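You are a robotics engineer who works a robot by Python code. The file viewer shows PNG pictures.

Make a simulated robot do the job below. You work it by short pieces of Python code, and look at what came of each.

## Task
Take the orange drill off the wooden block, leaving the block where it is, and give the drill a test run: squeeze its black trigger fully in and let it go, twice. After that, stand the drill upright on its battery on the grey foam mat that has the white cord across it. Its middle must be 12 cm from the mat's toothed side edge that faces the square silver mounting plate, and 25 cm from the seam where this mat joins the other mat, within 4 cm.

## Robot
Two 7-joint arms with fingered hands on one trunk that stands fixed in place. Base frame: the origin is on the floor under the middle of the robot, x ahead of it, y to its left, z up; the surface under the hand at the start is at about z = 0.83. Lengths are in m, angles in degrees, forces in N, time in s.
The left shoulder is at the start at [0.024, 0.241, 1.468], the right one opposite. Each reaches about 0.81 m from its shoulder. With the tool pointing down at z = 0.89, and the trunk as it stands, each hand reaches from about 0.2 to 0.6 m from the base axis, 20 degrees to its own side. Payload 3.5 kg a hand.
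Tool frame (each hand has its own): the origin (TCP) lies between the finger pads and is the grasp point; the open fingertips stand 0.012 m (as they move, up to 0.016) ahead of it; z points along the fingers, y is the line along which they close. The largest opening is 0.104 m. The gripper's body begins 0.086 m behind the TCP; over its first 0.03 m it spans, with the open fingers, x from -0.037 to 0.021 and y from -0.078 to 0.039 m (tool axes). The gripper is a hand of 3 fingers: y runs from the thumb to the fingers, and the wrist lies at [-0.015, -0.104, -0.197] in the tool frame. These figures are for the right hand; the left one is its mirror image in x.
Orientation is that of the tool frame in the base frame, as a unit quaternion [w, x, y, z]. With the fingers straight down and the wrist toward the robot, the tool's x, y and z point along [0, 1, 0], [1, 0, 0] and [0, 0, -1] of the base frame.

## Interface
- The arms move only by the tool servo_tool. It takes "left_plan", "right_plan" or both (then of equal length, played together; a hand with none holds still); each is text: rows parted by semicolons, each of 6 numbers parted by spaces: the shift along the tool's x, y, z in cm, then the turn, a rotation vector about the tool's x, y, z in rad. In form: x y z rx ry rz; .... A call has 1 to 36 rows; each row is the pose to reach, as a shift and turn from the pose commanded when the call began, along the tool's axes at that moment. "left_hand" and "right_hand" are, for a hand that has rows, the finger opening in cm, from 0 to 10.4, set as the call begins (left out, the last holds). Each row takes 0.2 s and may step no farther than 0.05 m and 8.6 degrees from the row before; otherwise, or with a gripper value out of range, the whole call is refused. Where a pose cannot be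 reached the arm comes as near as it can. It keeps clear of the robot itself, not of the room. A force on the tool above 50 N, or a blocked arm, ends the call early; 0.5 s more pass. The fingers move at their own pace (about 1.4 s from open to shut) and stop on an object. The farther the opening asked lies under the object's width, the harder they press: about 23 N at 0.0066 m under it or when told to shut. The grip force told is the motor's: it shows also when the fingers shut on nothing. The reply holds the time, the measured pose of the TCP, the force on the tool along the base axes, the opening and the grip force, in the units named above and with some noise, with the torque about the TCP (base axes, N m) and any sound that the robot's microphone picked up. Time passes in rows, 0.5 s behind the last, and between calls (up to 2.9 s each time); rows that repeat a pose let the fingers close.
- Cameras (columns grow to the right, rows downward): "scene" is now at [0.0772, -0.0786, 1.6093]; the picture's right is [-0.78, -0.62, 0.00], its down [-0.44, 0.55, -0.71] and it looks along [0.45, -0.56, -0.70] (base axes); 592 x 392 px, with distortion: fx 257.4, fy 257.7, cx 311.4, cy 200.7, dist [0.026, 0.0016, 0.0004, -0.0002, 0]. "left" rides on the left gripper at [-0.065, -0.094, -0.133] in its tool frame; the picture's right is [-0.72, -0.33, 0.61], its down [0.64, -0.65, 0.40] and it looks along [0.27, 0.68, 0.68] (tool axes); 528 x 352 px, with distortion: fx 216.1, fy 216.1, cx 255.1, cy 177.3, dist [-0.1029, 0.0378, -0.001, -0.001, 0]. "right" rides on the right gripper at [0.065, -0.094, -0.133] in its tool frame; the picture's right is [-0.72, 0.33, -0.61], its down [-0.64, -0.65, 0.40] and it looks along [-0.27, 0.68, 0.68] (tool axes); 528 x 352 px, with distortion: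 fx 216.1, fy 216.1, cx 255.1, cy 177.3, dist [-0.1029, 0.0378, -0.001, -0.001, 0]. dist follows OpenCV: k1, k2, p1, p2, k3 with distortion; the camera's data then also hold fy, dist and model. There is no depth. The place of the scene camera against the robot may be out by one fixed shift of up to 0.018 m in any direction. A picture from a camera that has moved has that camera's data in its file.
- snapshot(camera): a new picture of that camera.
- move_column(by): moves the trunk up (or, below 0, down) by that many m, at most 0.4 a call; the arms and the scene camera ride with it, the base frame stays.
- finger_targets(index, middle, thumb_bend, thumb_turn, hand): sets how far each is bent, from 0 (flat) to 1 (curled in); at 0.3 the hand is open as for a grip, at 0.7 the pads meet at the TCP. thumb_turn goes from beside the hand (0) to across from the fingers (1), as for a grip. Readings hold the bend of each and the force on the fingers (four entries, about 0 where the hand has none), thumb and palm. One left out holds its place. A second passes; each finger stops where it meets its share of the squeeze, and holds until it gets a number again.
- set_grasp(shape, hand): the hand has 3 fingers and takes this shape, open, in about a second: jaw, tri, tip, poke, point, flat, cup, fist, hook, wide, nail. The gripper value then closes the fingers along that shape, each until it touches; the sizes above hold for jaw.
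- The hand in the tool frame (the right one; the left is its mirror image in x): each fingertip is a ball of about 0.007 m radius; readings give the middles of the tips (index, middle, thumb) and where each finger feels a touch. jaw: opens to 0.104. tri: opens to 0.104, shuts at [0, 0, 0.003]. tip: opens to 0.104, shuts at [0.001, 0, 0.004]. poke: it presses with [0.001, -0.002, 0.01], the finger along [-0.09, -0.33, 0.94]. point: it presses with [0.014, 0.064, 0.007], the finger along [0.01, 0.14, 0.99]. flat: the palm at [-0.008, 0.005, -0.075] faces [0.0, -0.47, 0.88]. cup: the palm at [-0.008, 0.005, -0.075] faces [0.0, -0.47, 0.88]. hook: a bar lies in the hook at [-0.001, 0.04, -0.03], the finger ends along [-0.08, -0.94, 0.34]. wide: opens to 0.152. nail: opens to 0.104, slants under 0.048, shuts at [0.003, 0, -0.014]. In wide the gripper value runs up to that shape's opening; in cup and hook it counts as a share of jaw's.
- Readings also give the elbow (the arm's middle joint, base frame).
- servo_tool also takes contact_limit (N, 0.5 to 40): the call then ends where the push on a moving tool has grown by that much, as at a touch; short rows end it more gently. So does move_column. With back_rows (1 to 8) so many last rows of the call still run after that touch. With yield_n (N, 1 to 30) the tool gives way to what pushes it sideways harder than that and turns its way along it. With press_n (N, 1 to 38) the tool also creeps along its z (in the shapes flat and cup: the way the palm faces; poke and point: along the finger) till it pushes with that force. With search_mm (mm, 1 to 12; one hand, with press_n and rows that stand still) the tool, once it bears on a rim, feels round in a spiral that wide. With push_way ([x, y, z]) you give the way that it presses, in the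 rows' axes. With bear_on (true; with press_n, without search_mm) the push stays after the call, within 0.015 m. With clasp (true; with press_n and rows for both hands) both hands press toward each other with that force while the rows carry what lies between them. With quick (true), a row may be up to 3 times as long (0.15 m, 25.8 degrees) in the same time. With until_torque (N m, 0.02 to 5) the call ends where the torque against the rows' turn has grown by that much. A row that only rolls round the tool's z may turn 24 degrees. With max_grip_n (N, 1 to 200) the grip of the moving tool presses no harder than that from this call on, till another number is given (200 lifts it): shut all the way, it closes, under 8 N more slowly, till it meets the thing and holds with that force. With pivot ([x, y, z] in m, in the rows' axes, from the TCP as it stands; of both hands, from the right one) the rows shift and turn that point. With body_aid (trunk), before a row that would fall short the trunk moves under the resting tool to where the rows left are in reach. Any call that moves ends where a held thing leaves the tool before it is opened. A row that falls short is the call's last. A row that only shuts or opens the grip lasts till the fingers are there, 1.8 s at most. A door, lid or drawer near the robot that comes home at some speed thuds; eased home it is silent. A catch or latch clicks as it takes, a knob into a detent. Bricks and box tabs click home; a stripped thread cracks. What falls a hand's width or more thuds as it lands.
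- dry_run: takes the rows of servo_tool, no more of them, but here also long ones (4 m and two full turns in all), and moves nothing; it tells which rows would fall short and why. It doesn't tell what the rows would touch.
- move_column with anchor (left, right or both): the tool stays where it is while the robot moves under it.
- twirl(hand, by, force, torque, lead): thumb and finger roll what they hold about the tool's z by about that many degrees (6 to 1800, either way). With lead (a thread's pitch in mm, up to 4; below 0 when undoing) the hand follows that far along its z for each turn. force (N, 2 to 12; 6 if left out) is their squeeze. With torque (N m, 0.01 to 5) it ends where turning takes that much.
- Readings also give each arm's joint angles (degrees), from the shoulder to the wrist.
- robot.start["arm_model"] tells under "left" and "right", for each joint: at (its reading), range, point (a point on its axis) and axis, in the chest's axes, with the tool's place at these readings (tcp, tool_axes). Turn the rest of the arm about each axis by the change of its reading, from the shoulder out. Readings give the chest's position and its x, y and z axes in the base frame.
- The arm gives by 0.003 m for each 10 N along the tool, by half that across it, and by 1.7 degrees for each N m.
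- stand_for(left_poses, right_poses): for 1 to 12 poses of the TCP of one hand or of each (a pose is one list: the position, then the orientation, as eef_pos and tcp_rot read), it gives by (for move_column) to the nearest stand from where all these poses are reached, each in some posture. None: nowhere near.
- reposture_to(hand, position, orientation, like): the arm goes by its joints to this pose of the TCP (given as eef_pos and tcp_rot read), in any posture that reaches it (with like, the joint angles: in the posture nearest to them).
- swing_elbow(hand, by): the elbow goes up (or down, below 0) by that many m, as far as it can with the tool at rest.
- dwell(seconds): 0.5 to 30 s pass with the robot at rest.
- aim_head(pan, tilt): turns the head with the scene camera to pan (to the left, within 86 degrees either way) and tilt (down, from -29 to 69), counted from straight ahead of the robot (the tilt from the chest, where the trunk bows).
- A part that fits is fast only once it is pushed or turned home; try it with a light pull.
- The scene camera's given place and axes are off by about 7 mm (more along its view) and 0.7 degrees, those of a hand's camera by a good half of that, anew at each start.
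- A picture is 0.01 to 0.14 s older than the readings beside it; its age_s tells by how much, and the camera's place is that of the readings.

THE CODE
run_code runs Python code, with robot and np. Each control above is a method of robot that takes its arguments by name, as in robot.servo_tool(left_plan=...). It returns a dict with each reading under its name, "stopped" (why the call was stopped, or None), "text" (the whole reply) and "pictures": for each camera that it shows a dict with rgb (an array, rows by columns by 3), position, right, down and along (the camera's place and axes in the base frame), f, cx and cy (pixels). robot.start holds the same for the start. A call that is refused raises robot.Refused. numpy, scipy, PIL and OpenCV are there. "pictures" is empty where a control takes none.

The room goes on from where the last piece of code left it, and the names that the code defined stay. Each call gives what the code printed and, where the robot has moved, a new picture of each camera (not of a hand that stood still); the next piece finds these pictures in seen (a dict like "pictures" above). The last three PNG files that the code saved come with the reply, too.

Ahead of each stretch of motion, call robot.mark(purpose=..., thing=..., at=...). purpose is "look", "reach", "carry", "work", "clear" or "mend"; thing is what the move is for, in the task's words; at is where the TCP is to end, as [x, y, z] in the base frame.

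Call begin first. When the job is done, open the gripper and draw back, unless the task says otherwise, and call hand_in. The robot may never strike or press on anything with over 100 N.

Request:
begin()

```text
The code runs in /workdir/runs/start0.
t: 0.0
left_eef_pos: [0.4057, -0.0553, 1.175]
left_tcp_rot: [0.001, 0.707, 0.707, 0.0]
left_wrist_force: [0.7, 0.9, 0.4]
left_ft_torque: [0.0, -0.01, 0.01]
left_width: 0.1034
left_grip_force: 0.0
left_shape: jaw
left_bend: [0.3, 0.3, 0.3, 0.97]
left_finger forces: [0.0, 0.1, 0.1, 0.0, 0.0, 0.0]
left_fingertips: [[-0.0065, 0.0582, 0.0035], [0.0108, 0.0593, 0.0044], [0.0003, -0.0584, 0.002]]
left_joint angles: [36.9, -5.4, -56.9, 103.0, -3.7, -107.1, 55.9]
left_elbow: [0.2145, 0.1912, 1.237]
right_eef_pos: [0.2581, -0.3952, 1.1696]
right_tcp_rot: [0.0, 0.707, 0.708, 0.0]
right_wrist_force: [0.2, 0.8, -0.1]
right_ft_torque: [0.0, 0.01, 0.01]
right_width: 0.1037
right_grip_force: 0.1
right_shape: jaw
right_bend: [0.3, 0.3, 0.3, 0.97]
right_finger forces: [0.0, 0.1, 0.1, 0.0, 0.0, 0.0]
right_fingertips: [[0.0056, 0.058, 0.0031], [-0.0109, 0.0595, 0.004], [-0.0004, -0.0587, 0.0016]]
right_joint angles: [1.0, 120.5, -53.3, 143.5, -7.6, -29.5, 114.3]
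right_elbow: [0.0414, -0.513, 1.601]
trunk travel left (down, up): [-0.562, 0.192]
chest position: [0.003, -0.0006, 1.468]
chest axes: [[0.9999, 0.0, -0.01], [0.0, 1.0, 0.0], [0.01, 0.0, 0.9999]]
head pan, tilt: [-51.5, 44.4]
at 0 s; pictures: scene, right, left
```

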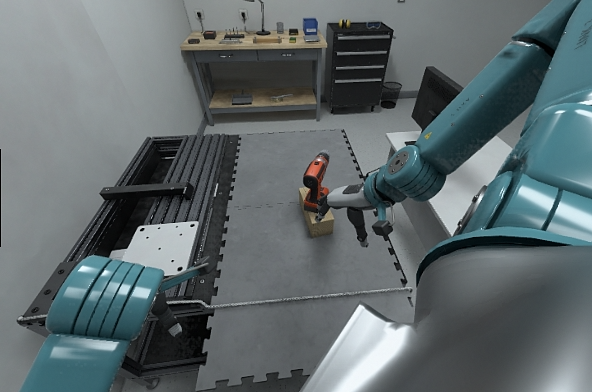

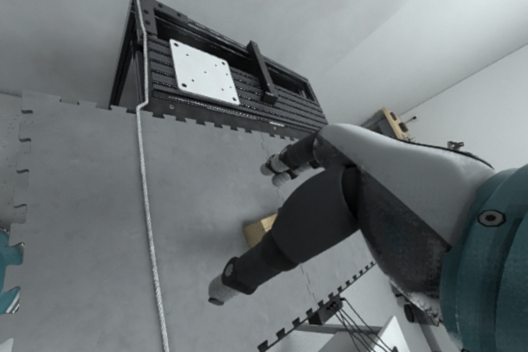

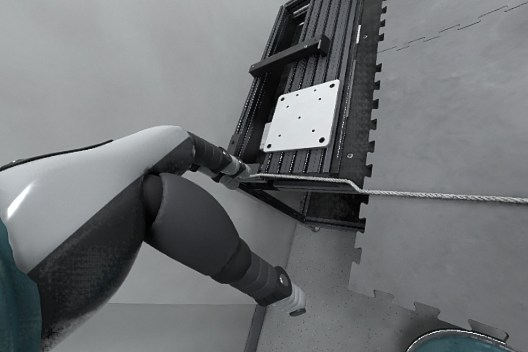

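```python
import numpy as np, cv2, json
from PIL import Image
from scipy.spatial.transform import Rotation as R
S=robot.start
print(S.keys())
for k,p in S['pictures'].items():
    print(k,{a:(b if a!='rgb' else b.shape) for a,b in p.items()})
print(S['arm_model'])
def up(p,name,box=None,s=3):
    im=p['rgb']
    if box: im=im[box[1]:box[3],box[0]:box[2]]
    Image.fromarray(cv2.resize(im,None,fx=s,fy=s,interpolation=cv2.INTER_CUBIC)).save(name)
up(S['pictures']['scene'],'a.png',s=3)
up(S['pictures']['scene'],'b.png',(270,130,390,250),s=8)
up(S['pictures']['right'],'c.png',s=3)
```

```text
dict_keys(['stopped', 'text', 't', 'left_eef_pos', 'left_tcp_rot', 'left_wrist_force', 'left_ft_torque', 'left_width', 'left_grip_force', 'left_shape', 'left_bend', 'left_finger forces', 'left_fingertips', 'left_joint angles', 'left_elbow', 'right_eef_pos', 'right_tcp_rot', 'right_wrist_force', 'right_ft_torque', 'right_width', 'right_grip_force', 'right_shape', 'right_bend', 'right_finger forces', 'right_fingertips', 'right_joint angles', 'right_elbow', 'trunk travel left (down, up)', 'chest position', 'chest axes', 'head pan, tilt', 'pictures', 'arm_model'])
scene {'position': array([ 0.0772, -0.0786,  1.6093]), 'right': array([-0.7823, -0.623 ,  0.    ]), 'down': array([-0.4357,  0.5471, -0.7148]), 'along': array([ 0.4453, -0.5591, -0.6994]), 'f': 257.4, 'cx': 311.4, 'cy': 200.7, 'fy': 257.7, 'dist': array([ 0.026 ,  0.0016,  0.0004, -0.0002,  0.    ]), 'model': 'radial', 'age_s': 0.091, 'rgb': (392, 592, 3)}
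right {'position': array([ 0.1652, -0.3318,  1.302 ]), 'right': array([ 0.3268, -0.719 ,  0.6133]), 'down': array([-0.652 , -0.6414, -0.4045]), 'along': array([ 0.6843, -0.2676, -0.6783]), 'f': 216.1, 'cx': 255.1, 'cy': 177.3, 'fy': 216.1, 'dist': array([-0.1029,  0.0378, -0.001 , -0.001 ,  0.    ]), 'model': 'radial', 'age_s': 0.114, 'rgb': (352, 528, 3)}
left {'position': array([ 0.3127, -0.1188,  1.3077]), 'right': array([-0.3256, -0.7186, -0.6145]), 'down': array([-0.6523,  0.6411, -0.4041]), 'along': array([ 0.6844,  0.2693, -0.6775]), 'f': 216.1, 'cx': 255.1, 'cy': 177.3, 'fy': 216.1, 'dist': array([-0.1029,  0.0378, -0.001 , -0.001 ,  0.    ]), 'model': 'radial', 'age_s': 0.097, 'rgb': (352, 528, 3)}
{'left': {'at': [36.9, -5.42, -56.89, 102.99, -3.7, -107.14, 55.89], 'range': [[-66.0, 170.0], [-23.0, 147.0], [-147.0, 147.0], [2.0, 144.0], [-164.0, 164.0], [-115.0, 115.0], [-172.0, 172.0]], 'point': [[0.02, 0.1735, 0.0], [0.02, 0.2405, 0.0], [0.0741, 0.232, -0.072], [0.2114, 0.1881, -0.2289], [0.2525, 0.1095, -0.1987], [0.2989, -0.0403, -0.0927], [0.3324, -0.0402, -0.1362]], 'axis': [[0.0, -1.0, 0.0], [0.7997, 0.0, 0.6004], [-0.5977, 0.0945, 0.7961], [-0.7008, -0.5439, -0.4616], [-0.245, 0.7912, -0.5603], [-0.6562, -0.5608, -0.505], [-0.6098, -0.0002, 0.7926]], 'slides': [False, False, False, False, False, False, False], 'tcp': [0.4053, -0.0553, -0.2888], 'tool_axes': [[-0.0001, 1.0, 0.0001], [0.9999, 0.0001, 0.01], [0.01, 0.0001, -0.9999]]}, 'right': {'at': [1.03, 120.53, -53.35, 143.52, -7.56, -29.53, 114.28], 'range': [[-66.0, 170.0], [-23.0, 147.0], [-147.0, 147.0], [2.0, 144.0], [-164.0, 164.0], [-115.0, 115.0], [-172.0, 172.0]], 'point': [[0.02, -0.1735, 0.0], [0.02, -0.2405, 0.0], [0.0192, -0.3185, 0.046], [0.0347, -0.512, 0.1337], [0.0816, -0.496, 0.0542],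 [0.1516, -0.4108, -0.0997], [0.1851, -0.4107, -0.1433]], 'axis': [[0.0, -1.0, 0.0], [-0.9998, 0.0, -0.018], [-0.0092, -0.8613, 0.5079], [0.7929, 0.3033, 0.5286], [0.3696, 0.4503, -0.8128], [0.7222, 0.4112, 0.5562], [0.6098, 0.0011, -0.7926]], 'slides': [False, False, False, False, False, False, False], 'tcp': [0.258, -0.3954, -0.2958], 'tool_axes': [[-0.0007, 1.0, 0.0009], [0.9999, 0.0007, 0.01], [0.01, 0.0009, -0.9999]]}}
at 0 s; pictures: a.png, b.png, c.png
```

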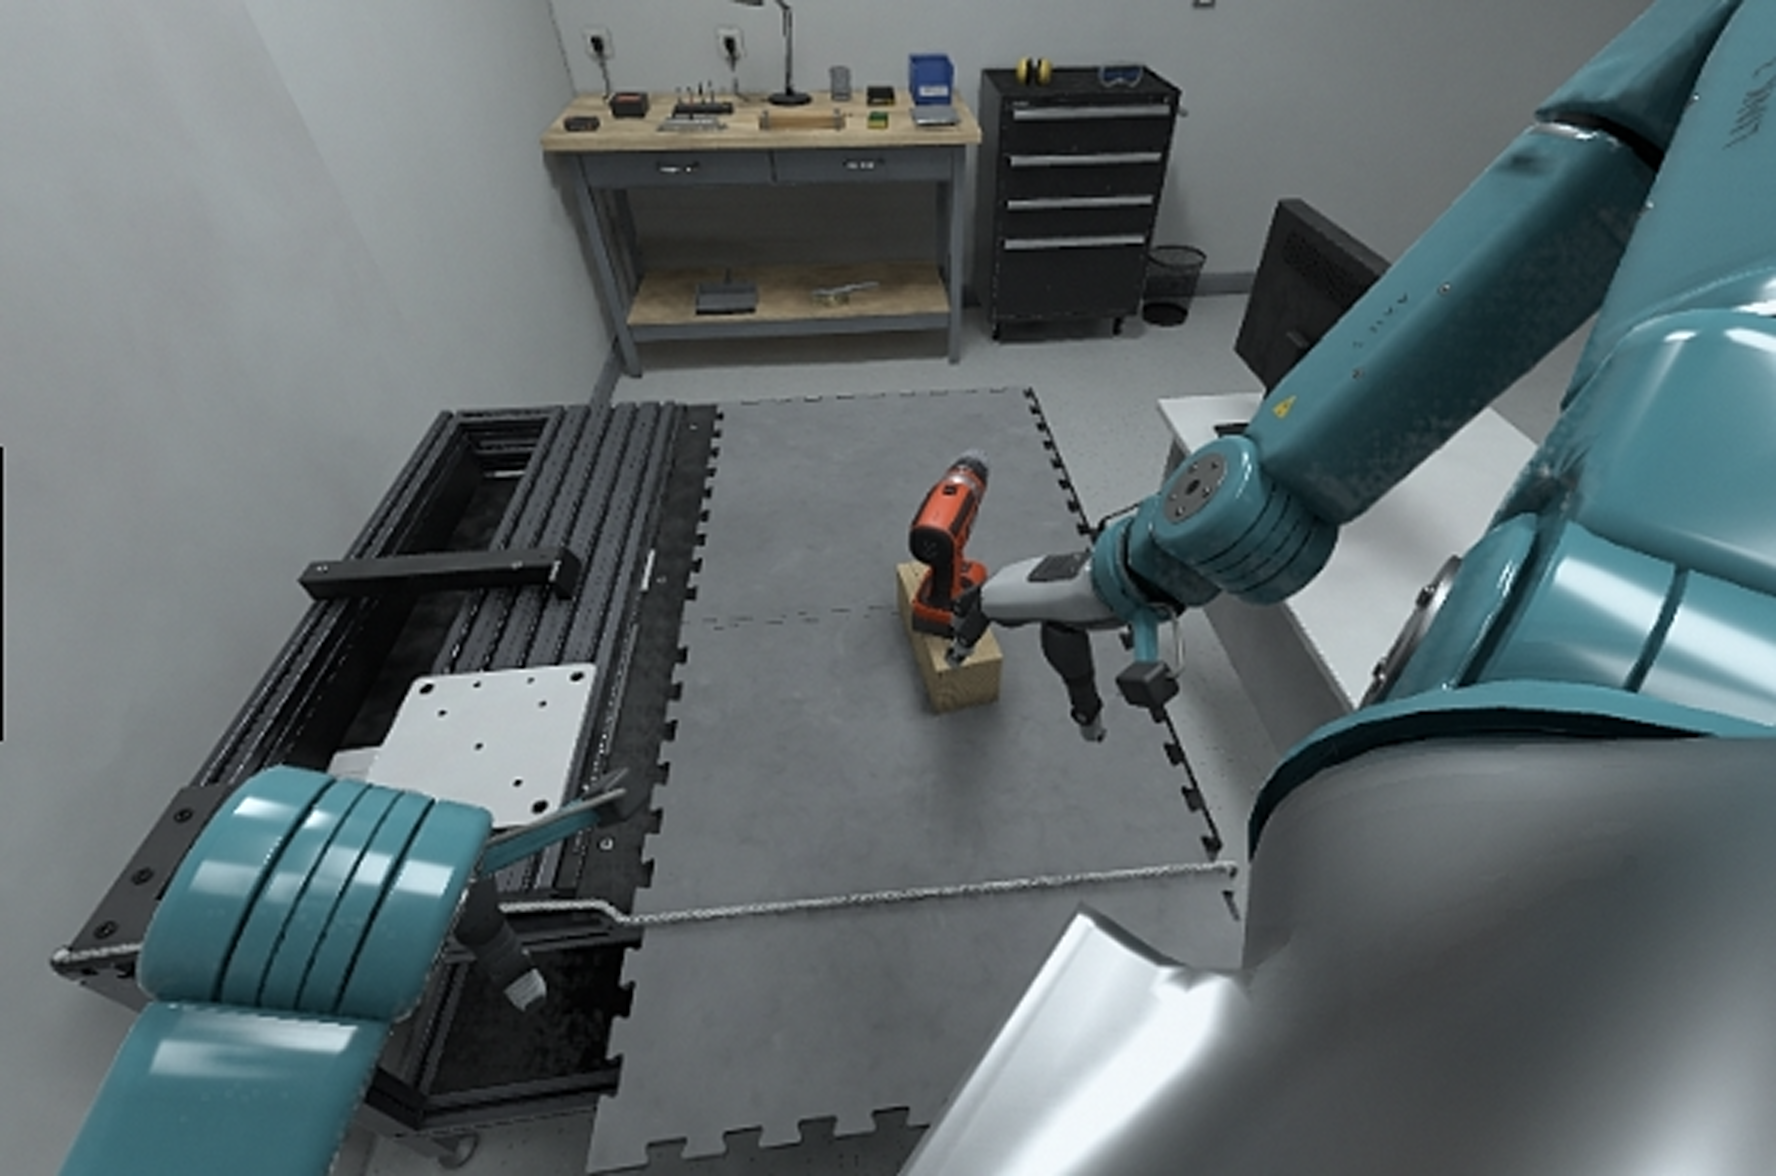

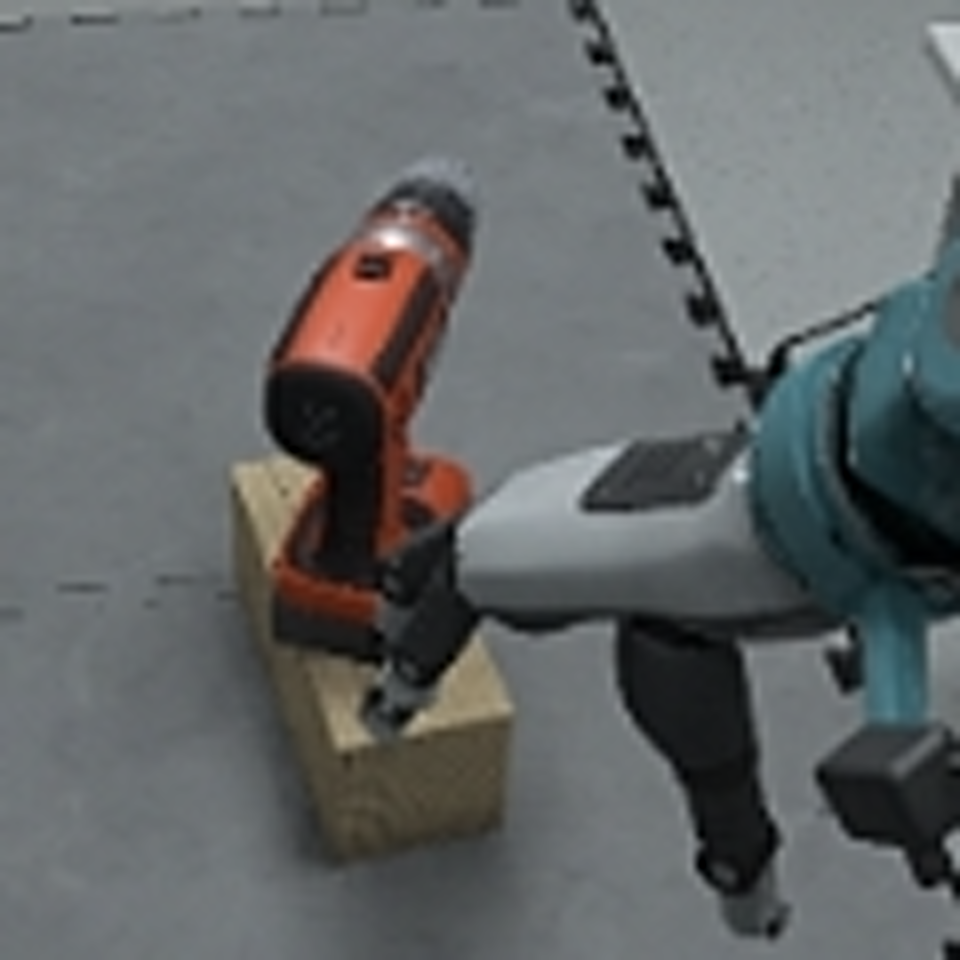

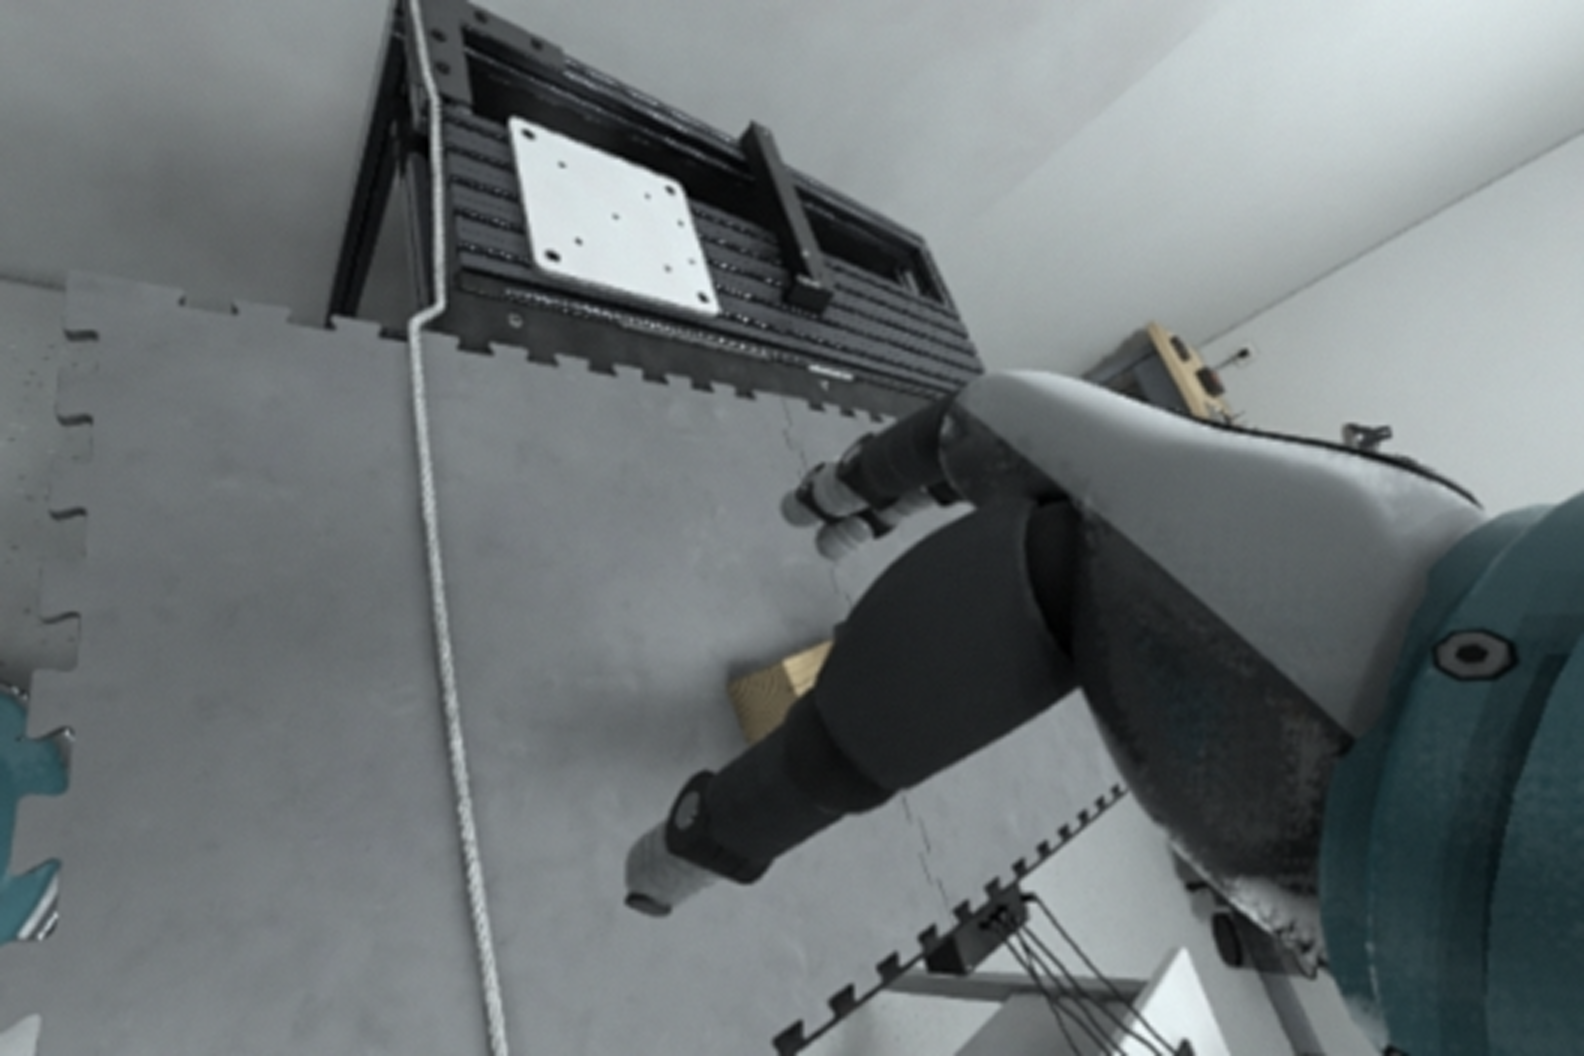

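```python
def Kd(p):
    return np.array([[p['f'],0,p['cx']],[0,p.get('fy',p['f']),p['cy']],[0,0,1.]]), np.array(p['dist'],float)
def Rc(p):
    M=np.array([p['right'],p['down'],p['along']],float)
    U,_,Vt=np.linalg.svd(M); return U@Vt   # base->cam
def ray(p,u,v):
    K,d=Kd(p)
    x=cv2.undistortPointsIter(np.array([[[u,v]]],float),K,d,None,None,(3,100,1e-9))[0,0]
    r=Rc(p).T@np.array([x[0],x[1],1.]); return np.array(p['position'],float), r/np.linalg.norm(r)
def onz(p,u,v,z):
    o,r=ray(p,u,v); return o+r*(z-o[2])/r[2]
def proj(p,X):
    X=np.atleast_2d(np.array(X,float)); K,d=Kd(p)
    Xc=(X-p['position'])@Rc(p).T
    uv,_=cv2.projectPoints(Xc,np.zeros(3),np.zeros(3),K,d); return uv[:,0,:]
def tri(obs):
    A=np.zeros((3,3));b=np.zeros(3);rs=[]
    for p,u,v in obs:
        o,r=ray(p,u,v);M=np.eye(3)-np.outer(r,r);A+=M;b+=M@o;rs.append((o,r))
    X=np.linalg.solve(A,b)
    return X,[round(float(np.linalg.norm(np.cross(X-o,r))),4) for o,r in rs]
def ortho(p,z,xr=(-0.2,1.2),yr=(-1.2,0.3),res=0.0015,grid=True):
    xs=np.arange(xr[1],xr[0],-res); ys=np.arange(yr[1],yr[0],-res)
    X,Y=np.meshgrid(xs,ys,indexing='ij')
    P=np.stack([X.ravel(),Y.ravel(),np.full(X.size,z)],1)
    Xc=(P-p['position'])@Rc(p).T
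    uv=proj(p,P).astype(np.float32); bad=(Xc[:,2]<0.05)|(np.hypot(Xc[:,0],Xc[:,1])>1.9*Xc[:,2]); uv[bad]=-10
    im=cv2.remap(p['rgb'],uv[:,0].reshape(X.shape),uv[:,1].reshape(X.shape),cv2.INTER_CUBIC)
    im=np.ascontiguousarray(im)
    if grid:
        for x in np.arange(np.ceil(xr[0]*10)/10,xr[1],0.1):
            r=int(round((xr[1]-x)/res)); 
            cv2.putText(im,'%.1f'%x,(0,r),0,0.4,(255,255,0),1)
            for y in np.arange(np.ceil(yr[0]*10)/10,yr[1],0.1):
                c=int(round((yr[1]-y)/res)); cv2.drawMarker(im,(c,r),(0,255,0),cv2.MARKER_CROSS,7,1)
        for y in np.arange(np.ceil(yr[0]*10)/10,yr[1],0.1):
            c=int(round((yr[1]-y)/res)); cv2.putText(im,'%.1f'%y,(c,12),0,0.4,(255,255,0),1)
    return im
P0=S['pictures']
for k in ['scene','right','left']:
    Image.fromarray(ortho(P0[k],0.83)).save('o_%s.png'%k)
```

```text
at 0 s; pictures: o_scene.png, o_right.png, o_left.png
```

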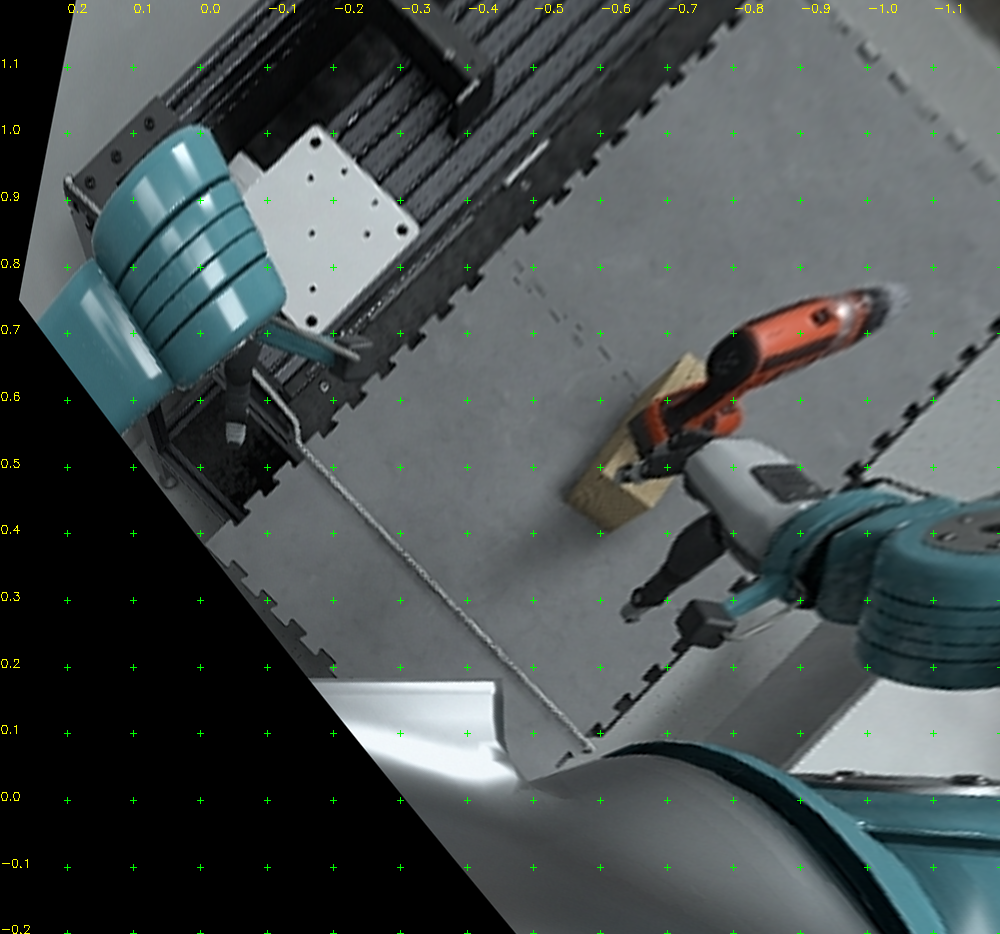

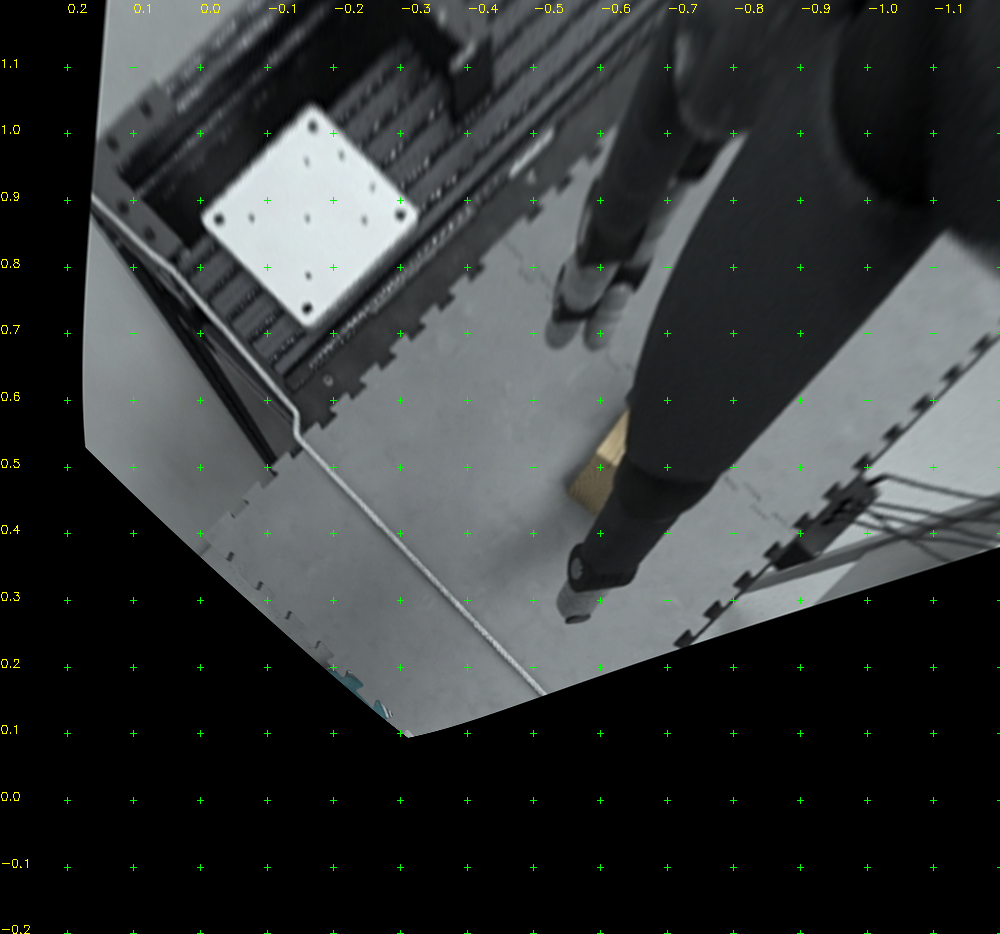

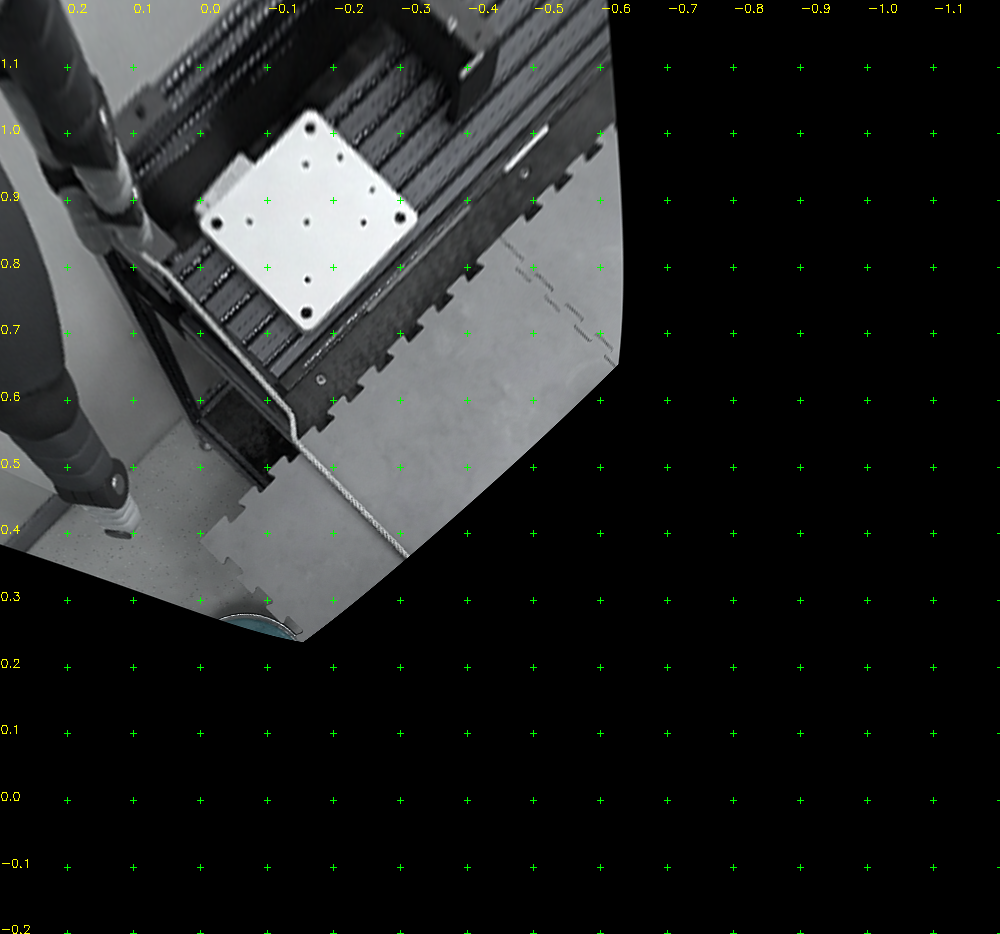

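```python
def snap(cam,n=6):
    ps=[]
    for i in range(n):
        r=robot.snapshot(camera=cam)
        p=r['pictures'][cam] if 'pictures' in r else r
        ps.append(p)
    q=dict(ps[-1]); q['rgb']=np.mean([p['rgb'].astype(float) for p in ps],0).round().astype(np.uint8)
    for k in ['position','right','down','along']: q[k]=np.mean([p[k] for p in ps],0)
    return q
sc0=snap('scene'); r0=snap('right'); l0=snap('left')
def zoom(p,name,box,s=8,gam=0.7,step=10,pts=None,lines=None):
    im=p['rgb'][box[1]:box[3],box[0]:box[2]]
    im=(255*(im/255.)**gam).astype(np.uint8)
    im=cv2.resize(im,None,fx=s,fy=s,interpolation=cv2.INTER_CUBIC)
    f=lambda u,v:(int(round((u-box[0]+0.5)*s)),int(round((v-box[1]+0.5)*s)))
    for u in range((box[0]//step+1)*step,box[2],step):
        x,_=f(u,0); cv2.line(im,(x,0),(x,8),(255,255,0),1); cv2.putText(im,str(u),(x-12,20),0,0.4,(255,255,0),1)
    for v in range((box[1]//step+1)*step,box[3],step):
        _,y=f(0,v); cv2.line(im,(0,y),(8,y),(255,255,0),1); cv2.putText(im,str(v),(10,y+4),0,0.4,(255,255,0),1)
    if pts is not None:
        for u,v in proj(p,pts): cv2.circle(im,f(u,v),3,(0,255,0),-1)
    if lines is not None:
        for L in lines:
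            uv=proj(p,L); cv2.polylines(im,[np.array([f(*a) for a in uv],np.int32)],False,(0,255,255),1,cv2.LINE_AA)
    Image.fromarray(im).save(name)
zoom(sc0,'a.png',(285,140,355,245),s=10)
for n,(u,v) in dict(bl=(312.3,237.3),br=(332.5,233.2)).items(): print(n,onz(sc0,u,v,0.83))
for z in [0.90,0.91,0.92,0.93]:
    print(z,[onz(sc0,u,v,z).round(3) for u,v in [(311.8,223.3),(333.5,218.5),(298.7,187.7)]])
for z in [1.06,1.08,1.10,1.12]:
    print(z,[onz(sc0,u,v,z).round(3) for u,v in [(309.5,175),(316,162.7),(324.5,151.5),(309.5,181.5)]])
print(sc0['position'],sc0['along'])
```

```text
bl [ 0.44768018 -0.54924619  0.83      ]
br [ 0.3992945  -0.61284002  0.83      ]
0.9 [array([ 0.455, -0.555,  0.9  ]), array([ 0.407, -0.623,  0.9  ]), array([ 0.618, -0.673,  0.9  ])]
0.91 [array([ 0.45 , -0.549,  0.91 ]), array([ 0.402, -0.615,  0.91 ]), array([ 0.61 , -0.665,  0.91 ])]
0.92 [array([ 0.444, -0.542,  0.92 ]), array([ 0.398, -0.608,  0.92 ]), array([ 0.603, -0.656,  0.92 ])]
0.93 [array([ 0.439, -0.535,  0.93 ]), array([ 0.393, -0.6  ,  0.93 ]), array([ 0.595, -0.648,  0.93 ])]
1.06 [array([ 0.51 , -0.611,  1.06 ]), array([ 0.535, -0.68 ,  1.06 ]), array([ 0.554, -0.757,  1.06 ]), array([ 0.488, -0.585,  1.06 ])]
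1.08 [array([ 0.494, -0.592,  1.08 ]), array([ 0.519, -0.659,  1.08 ]), array([ 0.537, -0.732,  1.08 ]), array([ 0.473, -0.566,  1.08 ])]
1.1 [array([ 0.478, -0.572,  1.1  ]), array([ 0.502, -0.637,  1.1  ]), array([ 0.519, -0.707,  1.1  ]), array([ 0.458, -0.548,  1.1  ])]
1.12 [array([ 0.462, -0.553,  1.12 ]), array([ 0.485, -0.615,  1.12 ]), array([ 0.502, -0.683,  1.12 ]), array([ 0.443, -0.529,  1.12 ])]
[ 0.0772 -0.0786  1.6093] [ 0.4453 -0.5591 -0.6994]
at 0 s; pictures: a.png
```

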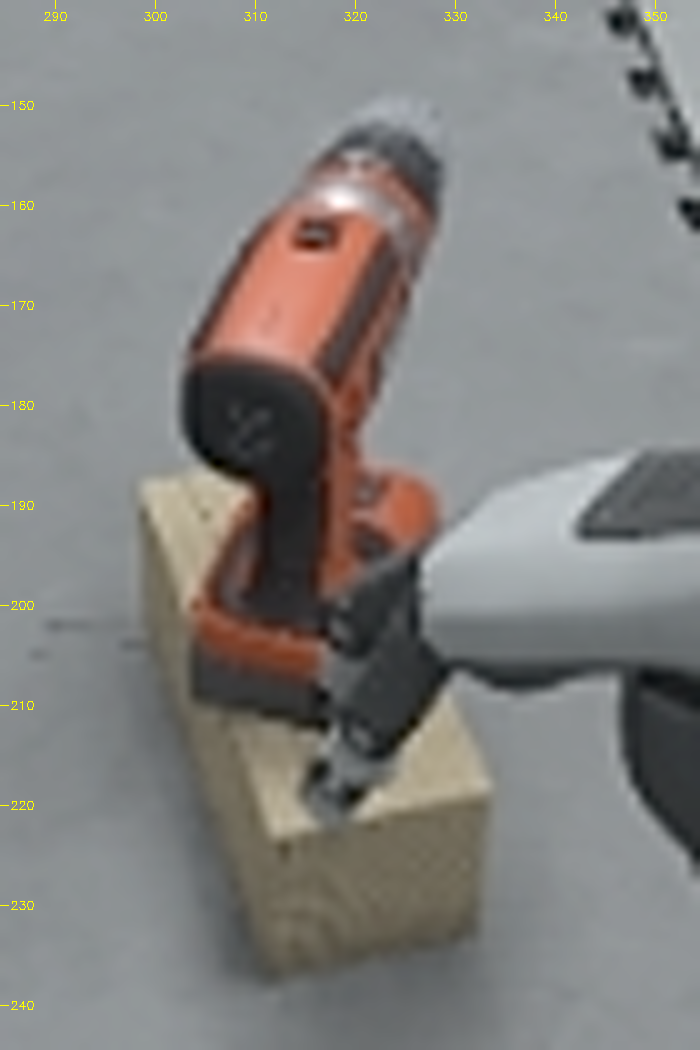

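```python
for n,(u,v,z) in dict(rl=(304,209.3,0.915),rr=(316.5,212,0.915),rl_top=(304,200.5,0.955),fr=(328.5,189,0.955),fr2=(325,186.5,0.955),hb=(312.5,201,0.965)).items(): print(n,onz(sc0,u,v,z).round(3))
print(robot.start['text'])
help(robot)
```

```text
rl [ 0.512 -0.581  0.915]
rr [ 0.467 -0.599  0.915]
rl_top [ 0.515 -0.586  0.955]
fr [ 0.482 -0.692  0.955]
fr2 [ 0.501 -0.695  0.955]
hb [ 0.483 -0.595  0.965]
t: 0.0
left_eef_pos: [0.4057, -0.0553, 1.175]
left_tcp_rot: [0.001, 0.707, 0.707, 0.0]
left_wrist_force: [0.7, 0.9, 0.4]
left_ft_torque: [0.0, -0.01, 0.01]
left_width: 0.1034
left_grip_force: 0.0
left_shape: jaw
left_bend: [0.3, 0.3, 0.3, 0.97]
left_finger forces: [0.0, 0.1, 0.1, 0.0, 0.0, 0.0]
left_fingertips: [[-0.0065, 0.0582, 0.0035], [0.0108, 0.0593, 0.0044], [0.0003, -0.0584, 0.002]]
left_joint angles: [36.9, -5.4, -56.9, 103.0, -3.7, -107.1, 55.9]
left_elbow: [0.2145, 0.1912, 1.237]
right_eef_pos: [0.2581, -0.3952, 1.1696]
right_tcp_rot: [0.0, 0.707, 0.708, 0.0]
right_wrist_force: [0.2, 0.8, -0.1]
right_ft_torque: [0.0, 0.01, 0.01]
right_width: 0.1037
right_grip_force: 0.1
right_shape: jaw
right_bend: [0.3, 0.3, 0.3, 0.97]
right_finger forces: [0.0, 0.1, 0.1, 0.0, 0.0, 0.0]
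right_fingertips: [[0.0056, 0.058, 0.0031], [-0.0109, 0.0595, 0.004], [-0.0004, -0.0587, 0.0016]]
right_joint angles: [1.0, 120.5, -53.3, 143.5, -7.6, -29.5, 114.3]
right_elbow: [0.0414, -0.513, 1.601]
trunk travel left (down, up): [-0.562, 0.192]
chest position: [0.003, -0.0006, 1.468]
chest axes: [[0.9999, 0.0, -0.01], [0.0, 1.0, 0.0], [0.01, 0.0, 0.9999]]
head pan, tilt: [-51.5, 44.4]
Help on Robot in module __main__ object:

class Robot(builtins.object)
 |  Methods defined here:
 |
 |  __getattr__(self, name)
 |
 |  __init__(self)
 |      Initialize self.  See help(type(self)) for accurate signature.
 |
 |  ----------------------------------------------------------------------
 |  Data descriptors defined here:
 |
 |  __dict__
 |      dictionary for instance variables
 |
 |  __weakref__
 |      list of weak references to the object
 |
 |  ----------------------------------------------------------------------
 |  Data and other attributes defined here:
 |
 |  Refused = <class '__main__.Refused'>
at 0 s; pictures: none, as the robot has not moved
```

```python
from scipy.optimize import least_squares
AM=S['arm_model']
def fk(side,q,chest,caxes=None,full=False):
    m=AM[side]; Rm=np.eye(3); t=np.zeros(3); pts=[]
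    for i in range(7):
        a=np.array(m['axis'][i]);a=a/np.linalg.norm(a); p=np.array(m['point'][i])
        pts.append(Rm@p+t)
        Ri=R.from_rotvec(a*np.radians(q[i]-m['at'][i])).as_matrix()
        t=Rm@(p-Ri@p)+t; Rm=Rm@Ri
    C=np.array(caxes if caxes is not None else S['chest axes']).T
    pos=C@(Rm@np.array(m['tcp'])+t)+chest; Rt=C@Rm@np.array(m['tool_axes']).T
    if full: return pos,Rt,[C@x+chest for x in pts]
    return pos,Rt
def ik(side,pos,Rt,chest,q0,w=1e-4):
    rg=np.array(AM[side]['range'])
    def f(q):
        p,r=fk(side,q,chest)
        return np.r_[(p-pos),0.3*R.from_matrix(r@Rt.T).as_rotvec(),w*np.radians(q-q0)]
    s=least_squares(f,np.clip(q0,rg[:,0]+1,rg[:,1]-1),bounds=(rg[:,0],rg[:,1]))
    return s.x,np.linalg.norm(s.fun[:6])
def q2R(q): return R.from_quat([q[1],q[2],q[3],q[0]]).as_matrix()
def R2q(M):
    x,y,z,w=R.from_matrix(M).as_quat(); return [w,x,y,z]
def Rh(head):  # tool x up, tool z at this heading
    h=np.radians(head); z=np.array([np.cos(h),np.sin(h),0]); x=np.array([0,0,1.]); return np.stack([x,np.cross(z,x),z],1)
pre=(np.array([0.39,-0.63,1.03]),Rh(5)); gr=(np.array([0.535,-0.63,1.02]),Rh(5)); pl=(np.array([0.60,-0.34,0.935]),Rh(40)); lift=(np.array([0.55,-0.5,1.10]),Rh(15))
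print(robot.stand_for(right_poses=[list(p)+R2q(r) for p,r in [pre,gr,lift,pl]]))
for dz in [0,-0.1,-0.15,-0.2,-0.25]:
    ch=np.array(S['chest position'])+[0,0,dz]
    print(dz)
    for p,r in [pre,gr,lift,pl]:
        q,e=ik('right',p,r,ch,np.array([0,45,-20,80,0,0,60.]),w=1e-3)
        print('  ',q.round(0),round(e,4),fk('right',q,ch,full=True)[2][3].round(2))
```

```text
{'stopped': None, 'text': 'by: -0.3', 'by': -0.3, 'pictures': {}}
0
   [-1. 31.  8. 37. 31. 41. 99.] 0.0 [ 0.04 -0.4   1.21]
   [29. 29.  2. 11. 22. 38. 97.] 0.0424 [ 0.17 -0.39  1.25]
   [ 9. 21.  9. 58. 29. 18. 82.] 0.0 [ 0.09 -0.36  1.2 ]
   [ 30.  14. -19.  11.  10.  44. 104.] 0.0738 [ 0.19 -0.3   1.22]
-0.1
   [-17.  27.  28.  76.  33.  15.  90.] 0.0 [-0.03 -0.39  1.11]
   [17. 31.  9. 41. 30. 22. 88.] 0.0 [ 0.12 -0.4   1.13]
   [ 6. 16. 22. 84. 19. -6. 84.] 0.0 [ 0.08 -0.34  1.09]
   [ 34.  16. -19.  11.   7.  47. 109.] 0.0077 [ 0.21 -0.32  1.14]
-0.15
   [-19.  25.  35.  88.  31.   4.  90.] 0.0 [-0.04 -0.38  1.06]
   [12. 28. 21. 60. 28.  8. 83.] 0.0 [ 0.1  -0.39  1.07]
   [  7.  17.  24.  93.  14. -16.  89.] 0.0 [ 0.08 -0.34  1.04]
   [ 21.  25. -21.  47.  20.  27. 102.] 0.0 [ 0.15 -0.36  1.07]
-0.2
   [-19.  25.  40.  98.  30.  -6.  92.] 0.0 [-0.05 -0.38  1.01]
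   [11. 26. 28. 72. 22. -4. 86.] 0.0 [ 0.1  -0.39  1.01]
   [  8.  19.  24. 100.  12. -25.  93.] 0.0 [ 0.09 -0.35  0.99]
   [ 16.  29. -17.  65.  27.  15.  95.] 0.0 [ 0.12 -0.38  1.02]
-0.25
   [-18.  25.  44. 105.  29. -16.  93.] 0.0 [-0.04 -0.39  0.96]
   [ 12.  27.  30.  81.  17. -14.  90.] 0.0 [ 0.1  -0.39  0.96]
   [ 11.  23.  23. 106.  11. -34.  97.] 0.0 [ 0.1  -0.37  0.95]
   [ 13.  30. -11.  77.  30.   4.  91.] 0.0 [ 0.11 -0.39  0.96]
at 0 s; pictures: scene
```

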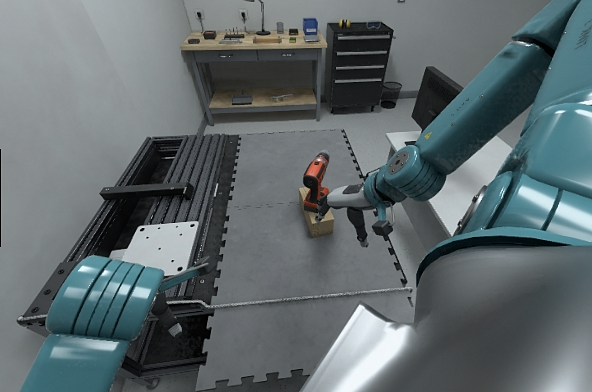

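```python
from scipy.spatial.transform import Slerp
from scipy.interpolate import CubicSpline, PchipInterpolator
cmd={'right':(np.array(S['right_eef_pos']),q2R(S['right_tcp_rot'])),'left':(np.array(S['left_eef_pos']),q2R(S['left_tcp_rot']))}
def ease(n,a=0.25):
    t=(np.arange(n)+0.5)/n; v=np.minimum(1,np.minimum(t,1-t)/a); v=np.sin(v*np.pi/2); s=np.cumsum(v); return s/s[-1]
def path(side,wps,n=None,vmax=0.03,wmax=7.0):
    p0,R0=cmd[side]; Ps=[p0]+[np.array(w[0],float) for w in wps]; Rs=[R0]+[w[1] for w in wps]
    d=[max(np.linalg.norm(Ps[i+1]-Ps[i])/vmax,np.degrees(R.from_matrix(Rs[i+1]@Rs[i].T).magnitude())/wmax,1e-3) for i in range(len(wps))]
    u=np.r_[0,np.cumsum(d)]
    if n is None: n=int(np.ceil(u[-1]*1.25))+1
    s=np.clip(ease(n)*u[-1],0,u[-1])
    pp=PchipInterpolator(u,np.array(Ps))(s)
    rv=np.array([R.from_matrix(R0.T@r).as_rotvec() for r in Rs]); rr=PchipInterpolator(u,rv)(s)
    return [(pp[i],R0@R.from_rotvec(rr[i]).as_matrix()) for i in range(n)]
def rows(side,poses):
    p0,R0=cmd[side]
    return '; '.join(' '.join('%.4f'%x for x in np.r_[100*R0.T@(p-p0),R.from_matrix(R0.T@r).as_rotvec()]) for p,r in poses)
def show(r,side='right'):
    print('stopped:',r['stopped'])
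    for l in r['text'].split('\n'):
        if not l.startswith('left_' if side=='right' else 'right_'): print(l)
last=S
def go(side,poses,**kw):
    global last
    r=robot.servo_tool(**{side+'_plan':rows(side,poses)},**kw); last=r
    if r['stopped'] is None: cmd[side]=poses[-1]
    else: cmd[side]=(np.array(r[side+'_eef_pos']),q2R(r[side+'_tcp_rot']))
    show(r,side); return r
ps=path('right',[([0.385,-0.62,1.205],Rh(5))])
print(len(ps))
print(robot.dry_run(right_plan=rows('right',ps))['text'])
q=np.array(S['right_joint angles']); ch=np.array(S['chest position'])
for p,r in ps[::2]:
    q,e=ik('right',p,r,ch,q,w=1e-3); print(q.round(0),round(e,4),fk('right',q,ch,full=True)[2][3].round(2))
```

```text
22
right hand would fall short: row 18, 19, 20, 21, 22 (row 18: joint 2, 3, 7 at its end (1 is at the shoulder); short by 0.006 m and 4.0 degrees; another posture of the arm reaches the last pose; with body_aid the robot looks for a place from which the rows are in reach)
right fingertips at the last pose, as now bent (base frame): [[0.393, -0.678, 1.211], [0.394, -0.679, 1.193], [0.382, -0.561, 1.205]]
[  2. 120. -54. 143.  -8. -29. 115.] 0.0 [ 0.04 -0.51  1.6 ]
[ 12. 118. -65. 140. -17. -26. 123.] 0.0 [ 0.01 -0.52  1.59]
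[ 31. 116. -82. 135. -31. -21. 139.] 0.0 [-0.03 -0.52  1.56]
[  53.  116. -101.  128.  -50.  -18.  160.] 0.0 [-0.06 -0.53  1.53]
[  82.  119. -123.  122.  -60.  -12.  172.] 0.0 [-0.1  -0.52  1.47]
[ 108.  128. -137.  117.  -61.   -4.  172.] 0.0 [-0.13 -0.49  1.4 ]
[ 124.  137. -141.  111.  -60.    0.  172.] 0.0 [-0.14 -0.46  1.34]
[ 135.  143. -143.  106.  -57.    2.  172.] 0.0 [-0.12 -0.44  1.29]
[ 144.  147. -145.  102.  -53.   -1.  172.] 0.0028 [-0.1  -0.42  1.26]
[ 149.  147. -147.  100.  -46.   -6.  172.] 0.0121 [-0.08 -0.42  1.25]
[ 152.  147. -147.   98.  -41.   -9.  172.] 0.0184 [-0.07 -0.42  1.24]
at 0 s; pictures: scene
```

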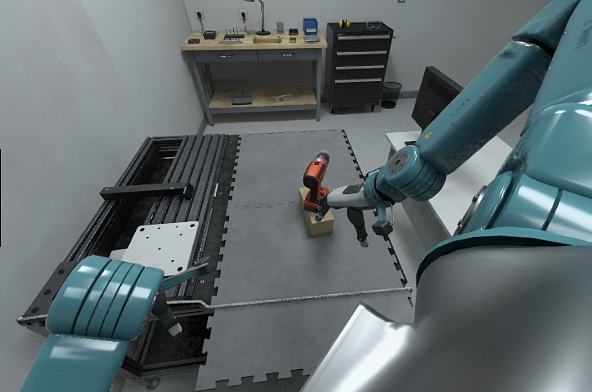

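```python
ch=np.array(S['chest position'])
for q0 in ([-15,40,15,95,30,0,90.],[-15,55,10,95,45,0,80.]):
    q1,e=ik('right',np.array([0.385,-0.62,1.205]),Rh(5),ch,np.array(q0),w=1e-3); print(q1.round(1),e)
    qa=np.array(S['right_joint angles'])
    for s in np.linspace(0,1,9):
        p,r,pts=fk('right',qa+(q1-qa)*s,ch,full=True); print(round(s,2),p.round(3),r[:,2].round(2),'elbow',pts[3].round(2))
```

```text
[-19.6  22.6  38.1  95.6  29.4  -2.   90.4] 3.2209868205375095e-06
0.0 [ 0.258 -0.396  1.17 ] [ 0.  0. -1.] elbow [ 0.04 -0.51  1.6 ]
0.12 [ 0.32  -0.348  1.168] [ 0.1   0.18 -0.98] elbow [ 0.05 -0.53  1.54]
0.25 [ 0.379 -0.31   1.186] [ 0.22  0.36 -0.91] elbow [ 0.05 -0.54  1.48]
0.38 [ 0.432 -0.296  1.219] [ 0.36  0.51 -0.78] elbow [ 0.04 -0.54  1.42]
0.5 [ 0.474 -0.312  1.255] [ 0.51  0.61 -0.61] elbow [ 0.03 -0.53  1.37]
0.62 [ 0.499 -0.363  1.283] [ 0.66  0.62 -0.42] elbow [ 0.02 -0.5   1.31]
0.75 [ 0.498 -0.442  1.288] [ 0.81  0.54 -0.23] elbow [-0.   -0.47  1.27]
0.88 [ 0.462 -0.534  1.262] [ 0.93  0.35 -0.08] elbow [-0.03 -0.42  1.23]
1.0 [ 0.385 -0.62   1.205] [ 1.    0.09 -0.  ] elbow [-0.05 -0.37  1.2 ]
[-19.3  22.1  38.5  95.6  40.9  -2.4  78.4] 6.757681831175828e-06
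0.0 [ 0.258 -0.396  1.17 ] [ 0.  0. -1.] elbow [ 0.04 -0.51  1.6 ]
0.12 [ 0.318 -0.348  1.167] [ 0.1   0.18 -0.98] elbow [ 0.05 -0.53  1.54]
0.25 [ 0.376 -0.311  1.184] [ 0.21  0.35 -0.91] elbow [ 0.05 -0.54  1.48]
0.38 [ 0.43  -0.295  1.216] [ 0.34  0.51 -0.79] elbow [ 0.04 -0.54  1.42]
0.5 [ 0.473 -0.31   1.253] [ 0.49  0.61 -0.62] elbow [ 0.03 -0.53  1.36]
0.62 [ 0.498 -0.36   1.281] [ 0.65  0.63 -0.43] elbow [ 0.02 -0.5   1.31]
0.75 [ 0.498 -0.439  1.288] [ 0.8   0.55 -0.23] elbow [-0.   -0.47  1.27]
0.88 [ 0.463 -0.532  1.263] [ 0.93  0.36 -0.08] elbow [-0.02 -0.42  1.23]
1.0 [ 0.385 -0.62   1.205] [1.   0.09 0.  ] elbow [-0.05 -0.37  1.2 ]
at 0 s; pictures: none, as the robot has not moved
```

```python
robot.mark(purpose='reach',thing='orange drill',at=[0.385,-0.62,1.025])
q1,e=ik('right',np.array([0.385,-0.62,1.205]),Rh(5),ch,np.array([-25,50,10,95,45,15,90.]),w=1e-3); print(q1.round(1),e)
try:
    r=robot.reposture_to(hand='right',position=[0.385,-0.62,1.205],orientation=[float(x) for x in R2q(Rh(5))],like=[float(x) for x in q1]); last=r
    cmd['right']=(np.array([0.385,-0.62,1.205]),Rh(5)); show(r)
except robot.Refused as ex: print('refused',ex)
```

```text
[-35.7  46.8  19.7  95.6 105.9  28.3  39.8] 2.7652307850088377e-05
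stopped: None
t: 3.3
right_eef_pos: [0.3856, -0.6215, 1.2044]
right_tcp_rot: [-0.028, 0.707, 0.033, 0.706]
right_wrist_force: [0.7, -1.2, -0.2]
right_ft_torque: [0.01, -0.01, 0.0]
right_width: 0.104
right_grip_force: 0.0
right_shape: jaw
right_bend: [0.3, 0.3, 0.3, 0.97]
right_finger forces: [0.1, 0.1, 0.0, 0.1, 0.0, 0.0]
right_fingertips: [[0.0056, 0.058, 0.0031], [-0.0109, 0.0595, 0.004], [-0.0004, -0.0587, 0.0016]]
right_joint angles: [-34.8, 44.9, 21.2, 95.6, 105.0, 26.1, 38.5]
right_elbow: [-0.0744, -0.4612, 1.2809]
trunk travel left (down, up): [-0.562, 0.192]
chest position: [0.0031, -0.0006, 1.4675]
chest axes: [[0.9999, 0.0, -0.0101], [0.0, 1.0, 0.0], [0.0101, 0.0, 0.9999]]
head pan, tilt: [-51.5, 44.4]
at 3 s; pictures: scene, right
```

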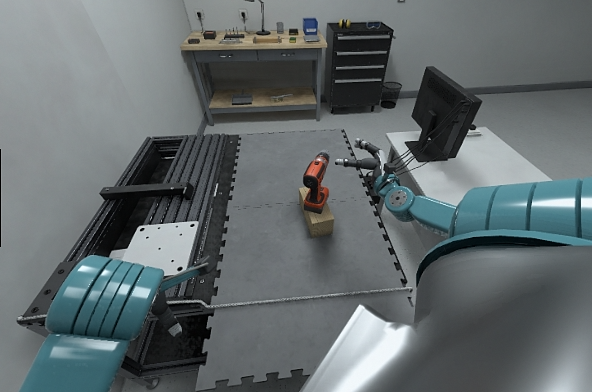

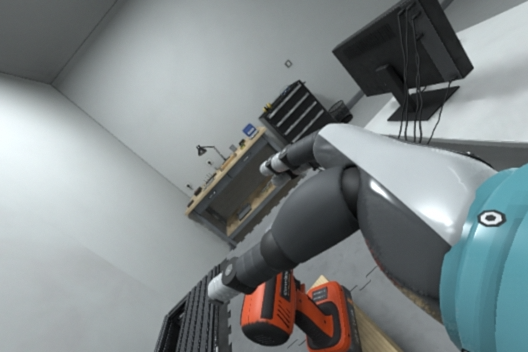

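```python
sc1=snap('scene'); r1=snap('right'); st1=last
zoom(sc1,'a.png',(290,125,410,245),s=8)
zoom(r1,'b.png',(225,245,405,352),s=6)
Image.fromarray(ortho(sc1,0.83)).save('c.png')
```

```text
at 3 s; pictures: a.png, b.png, c.png
```

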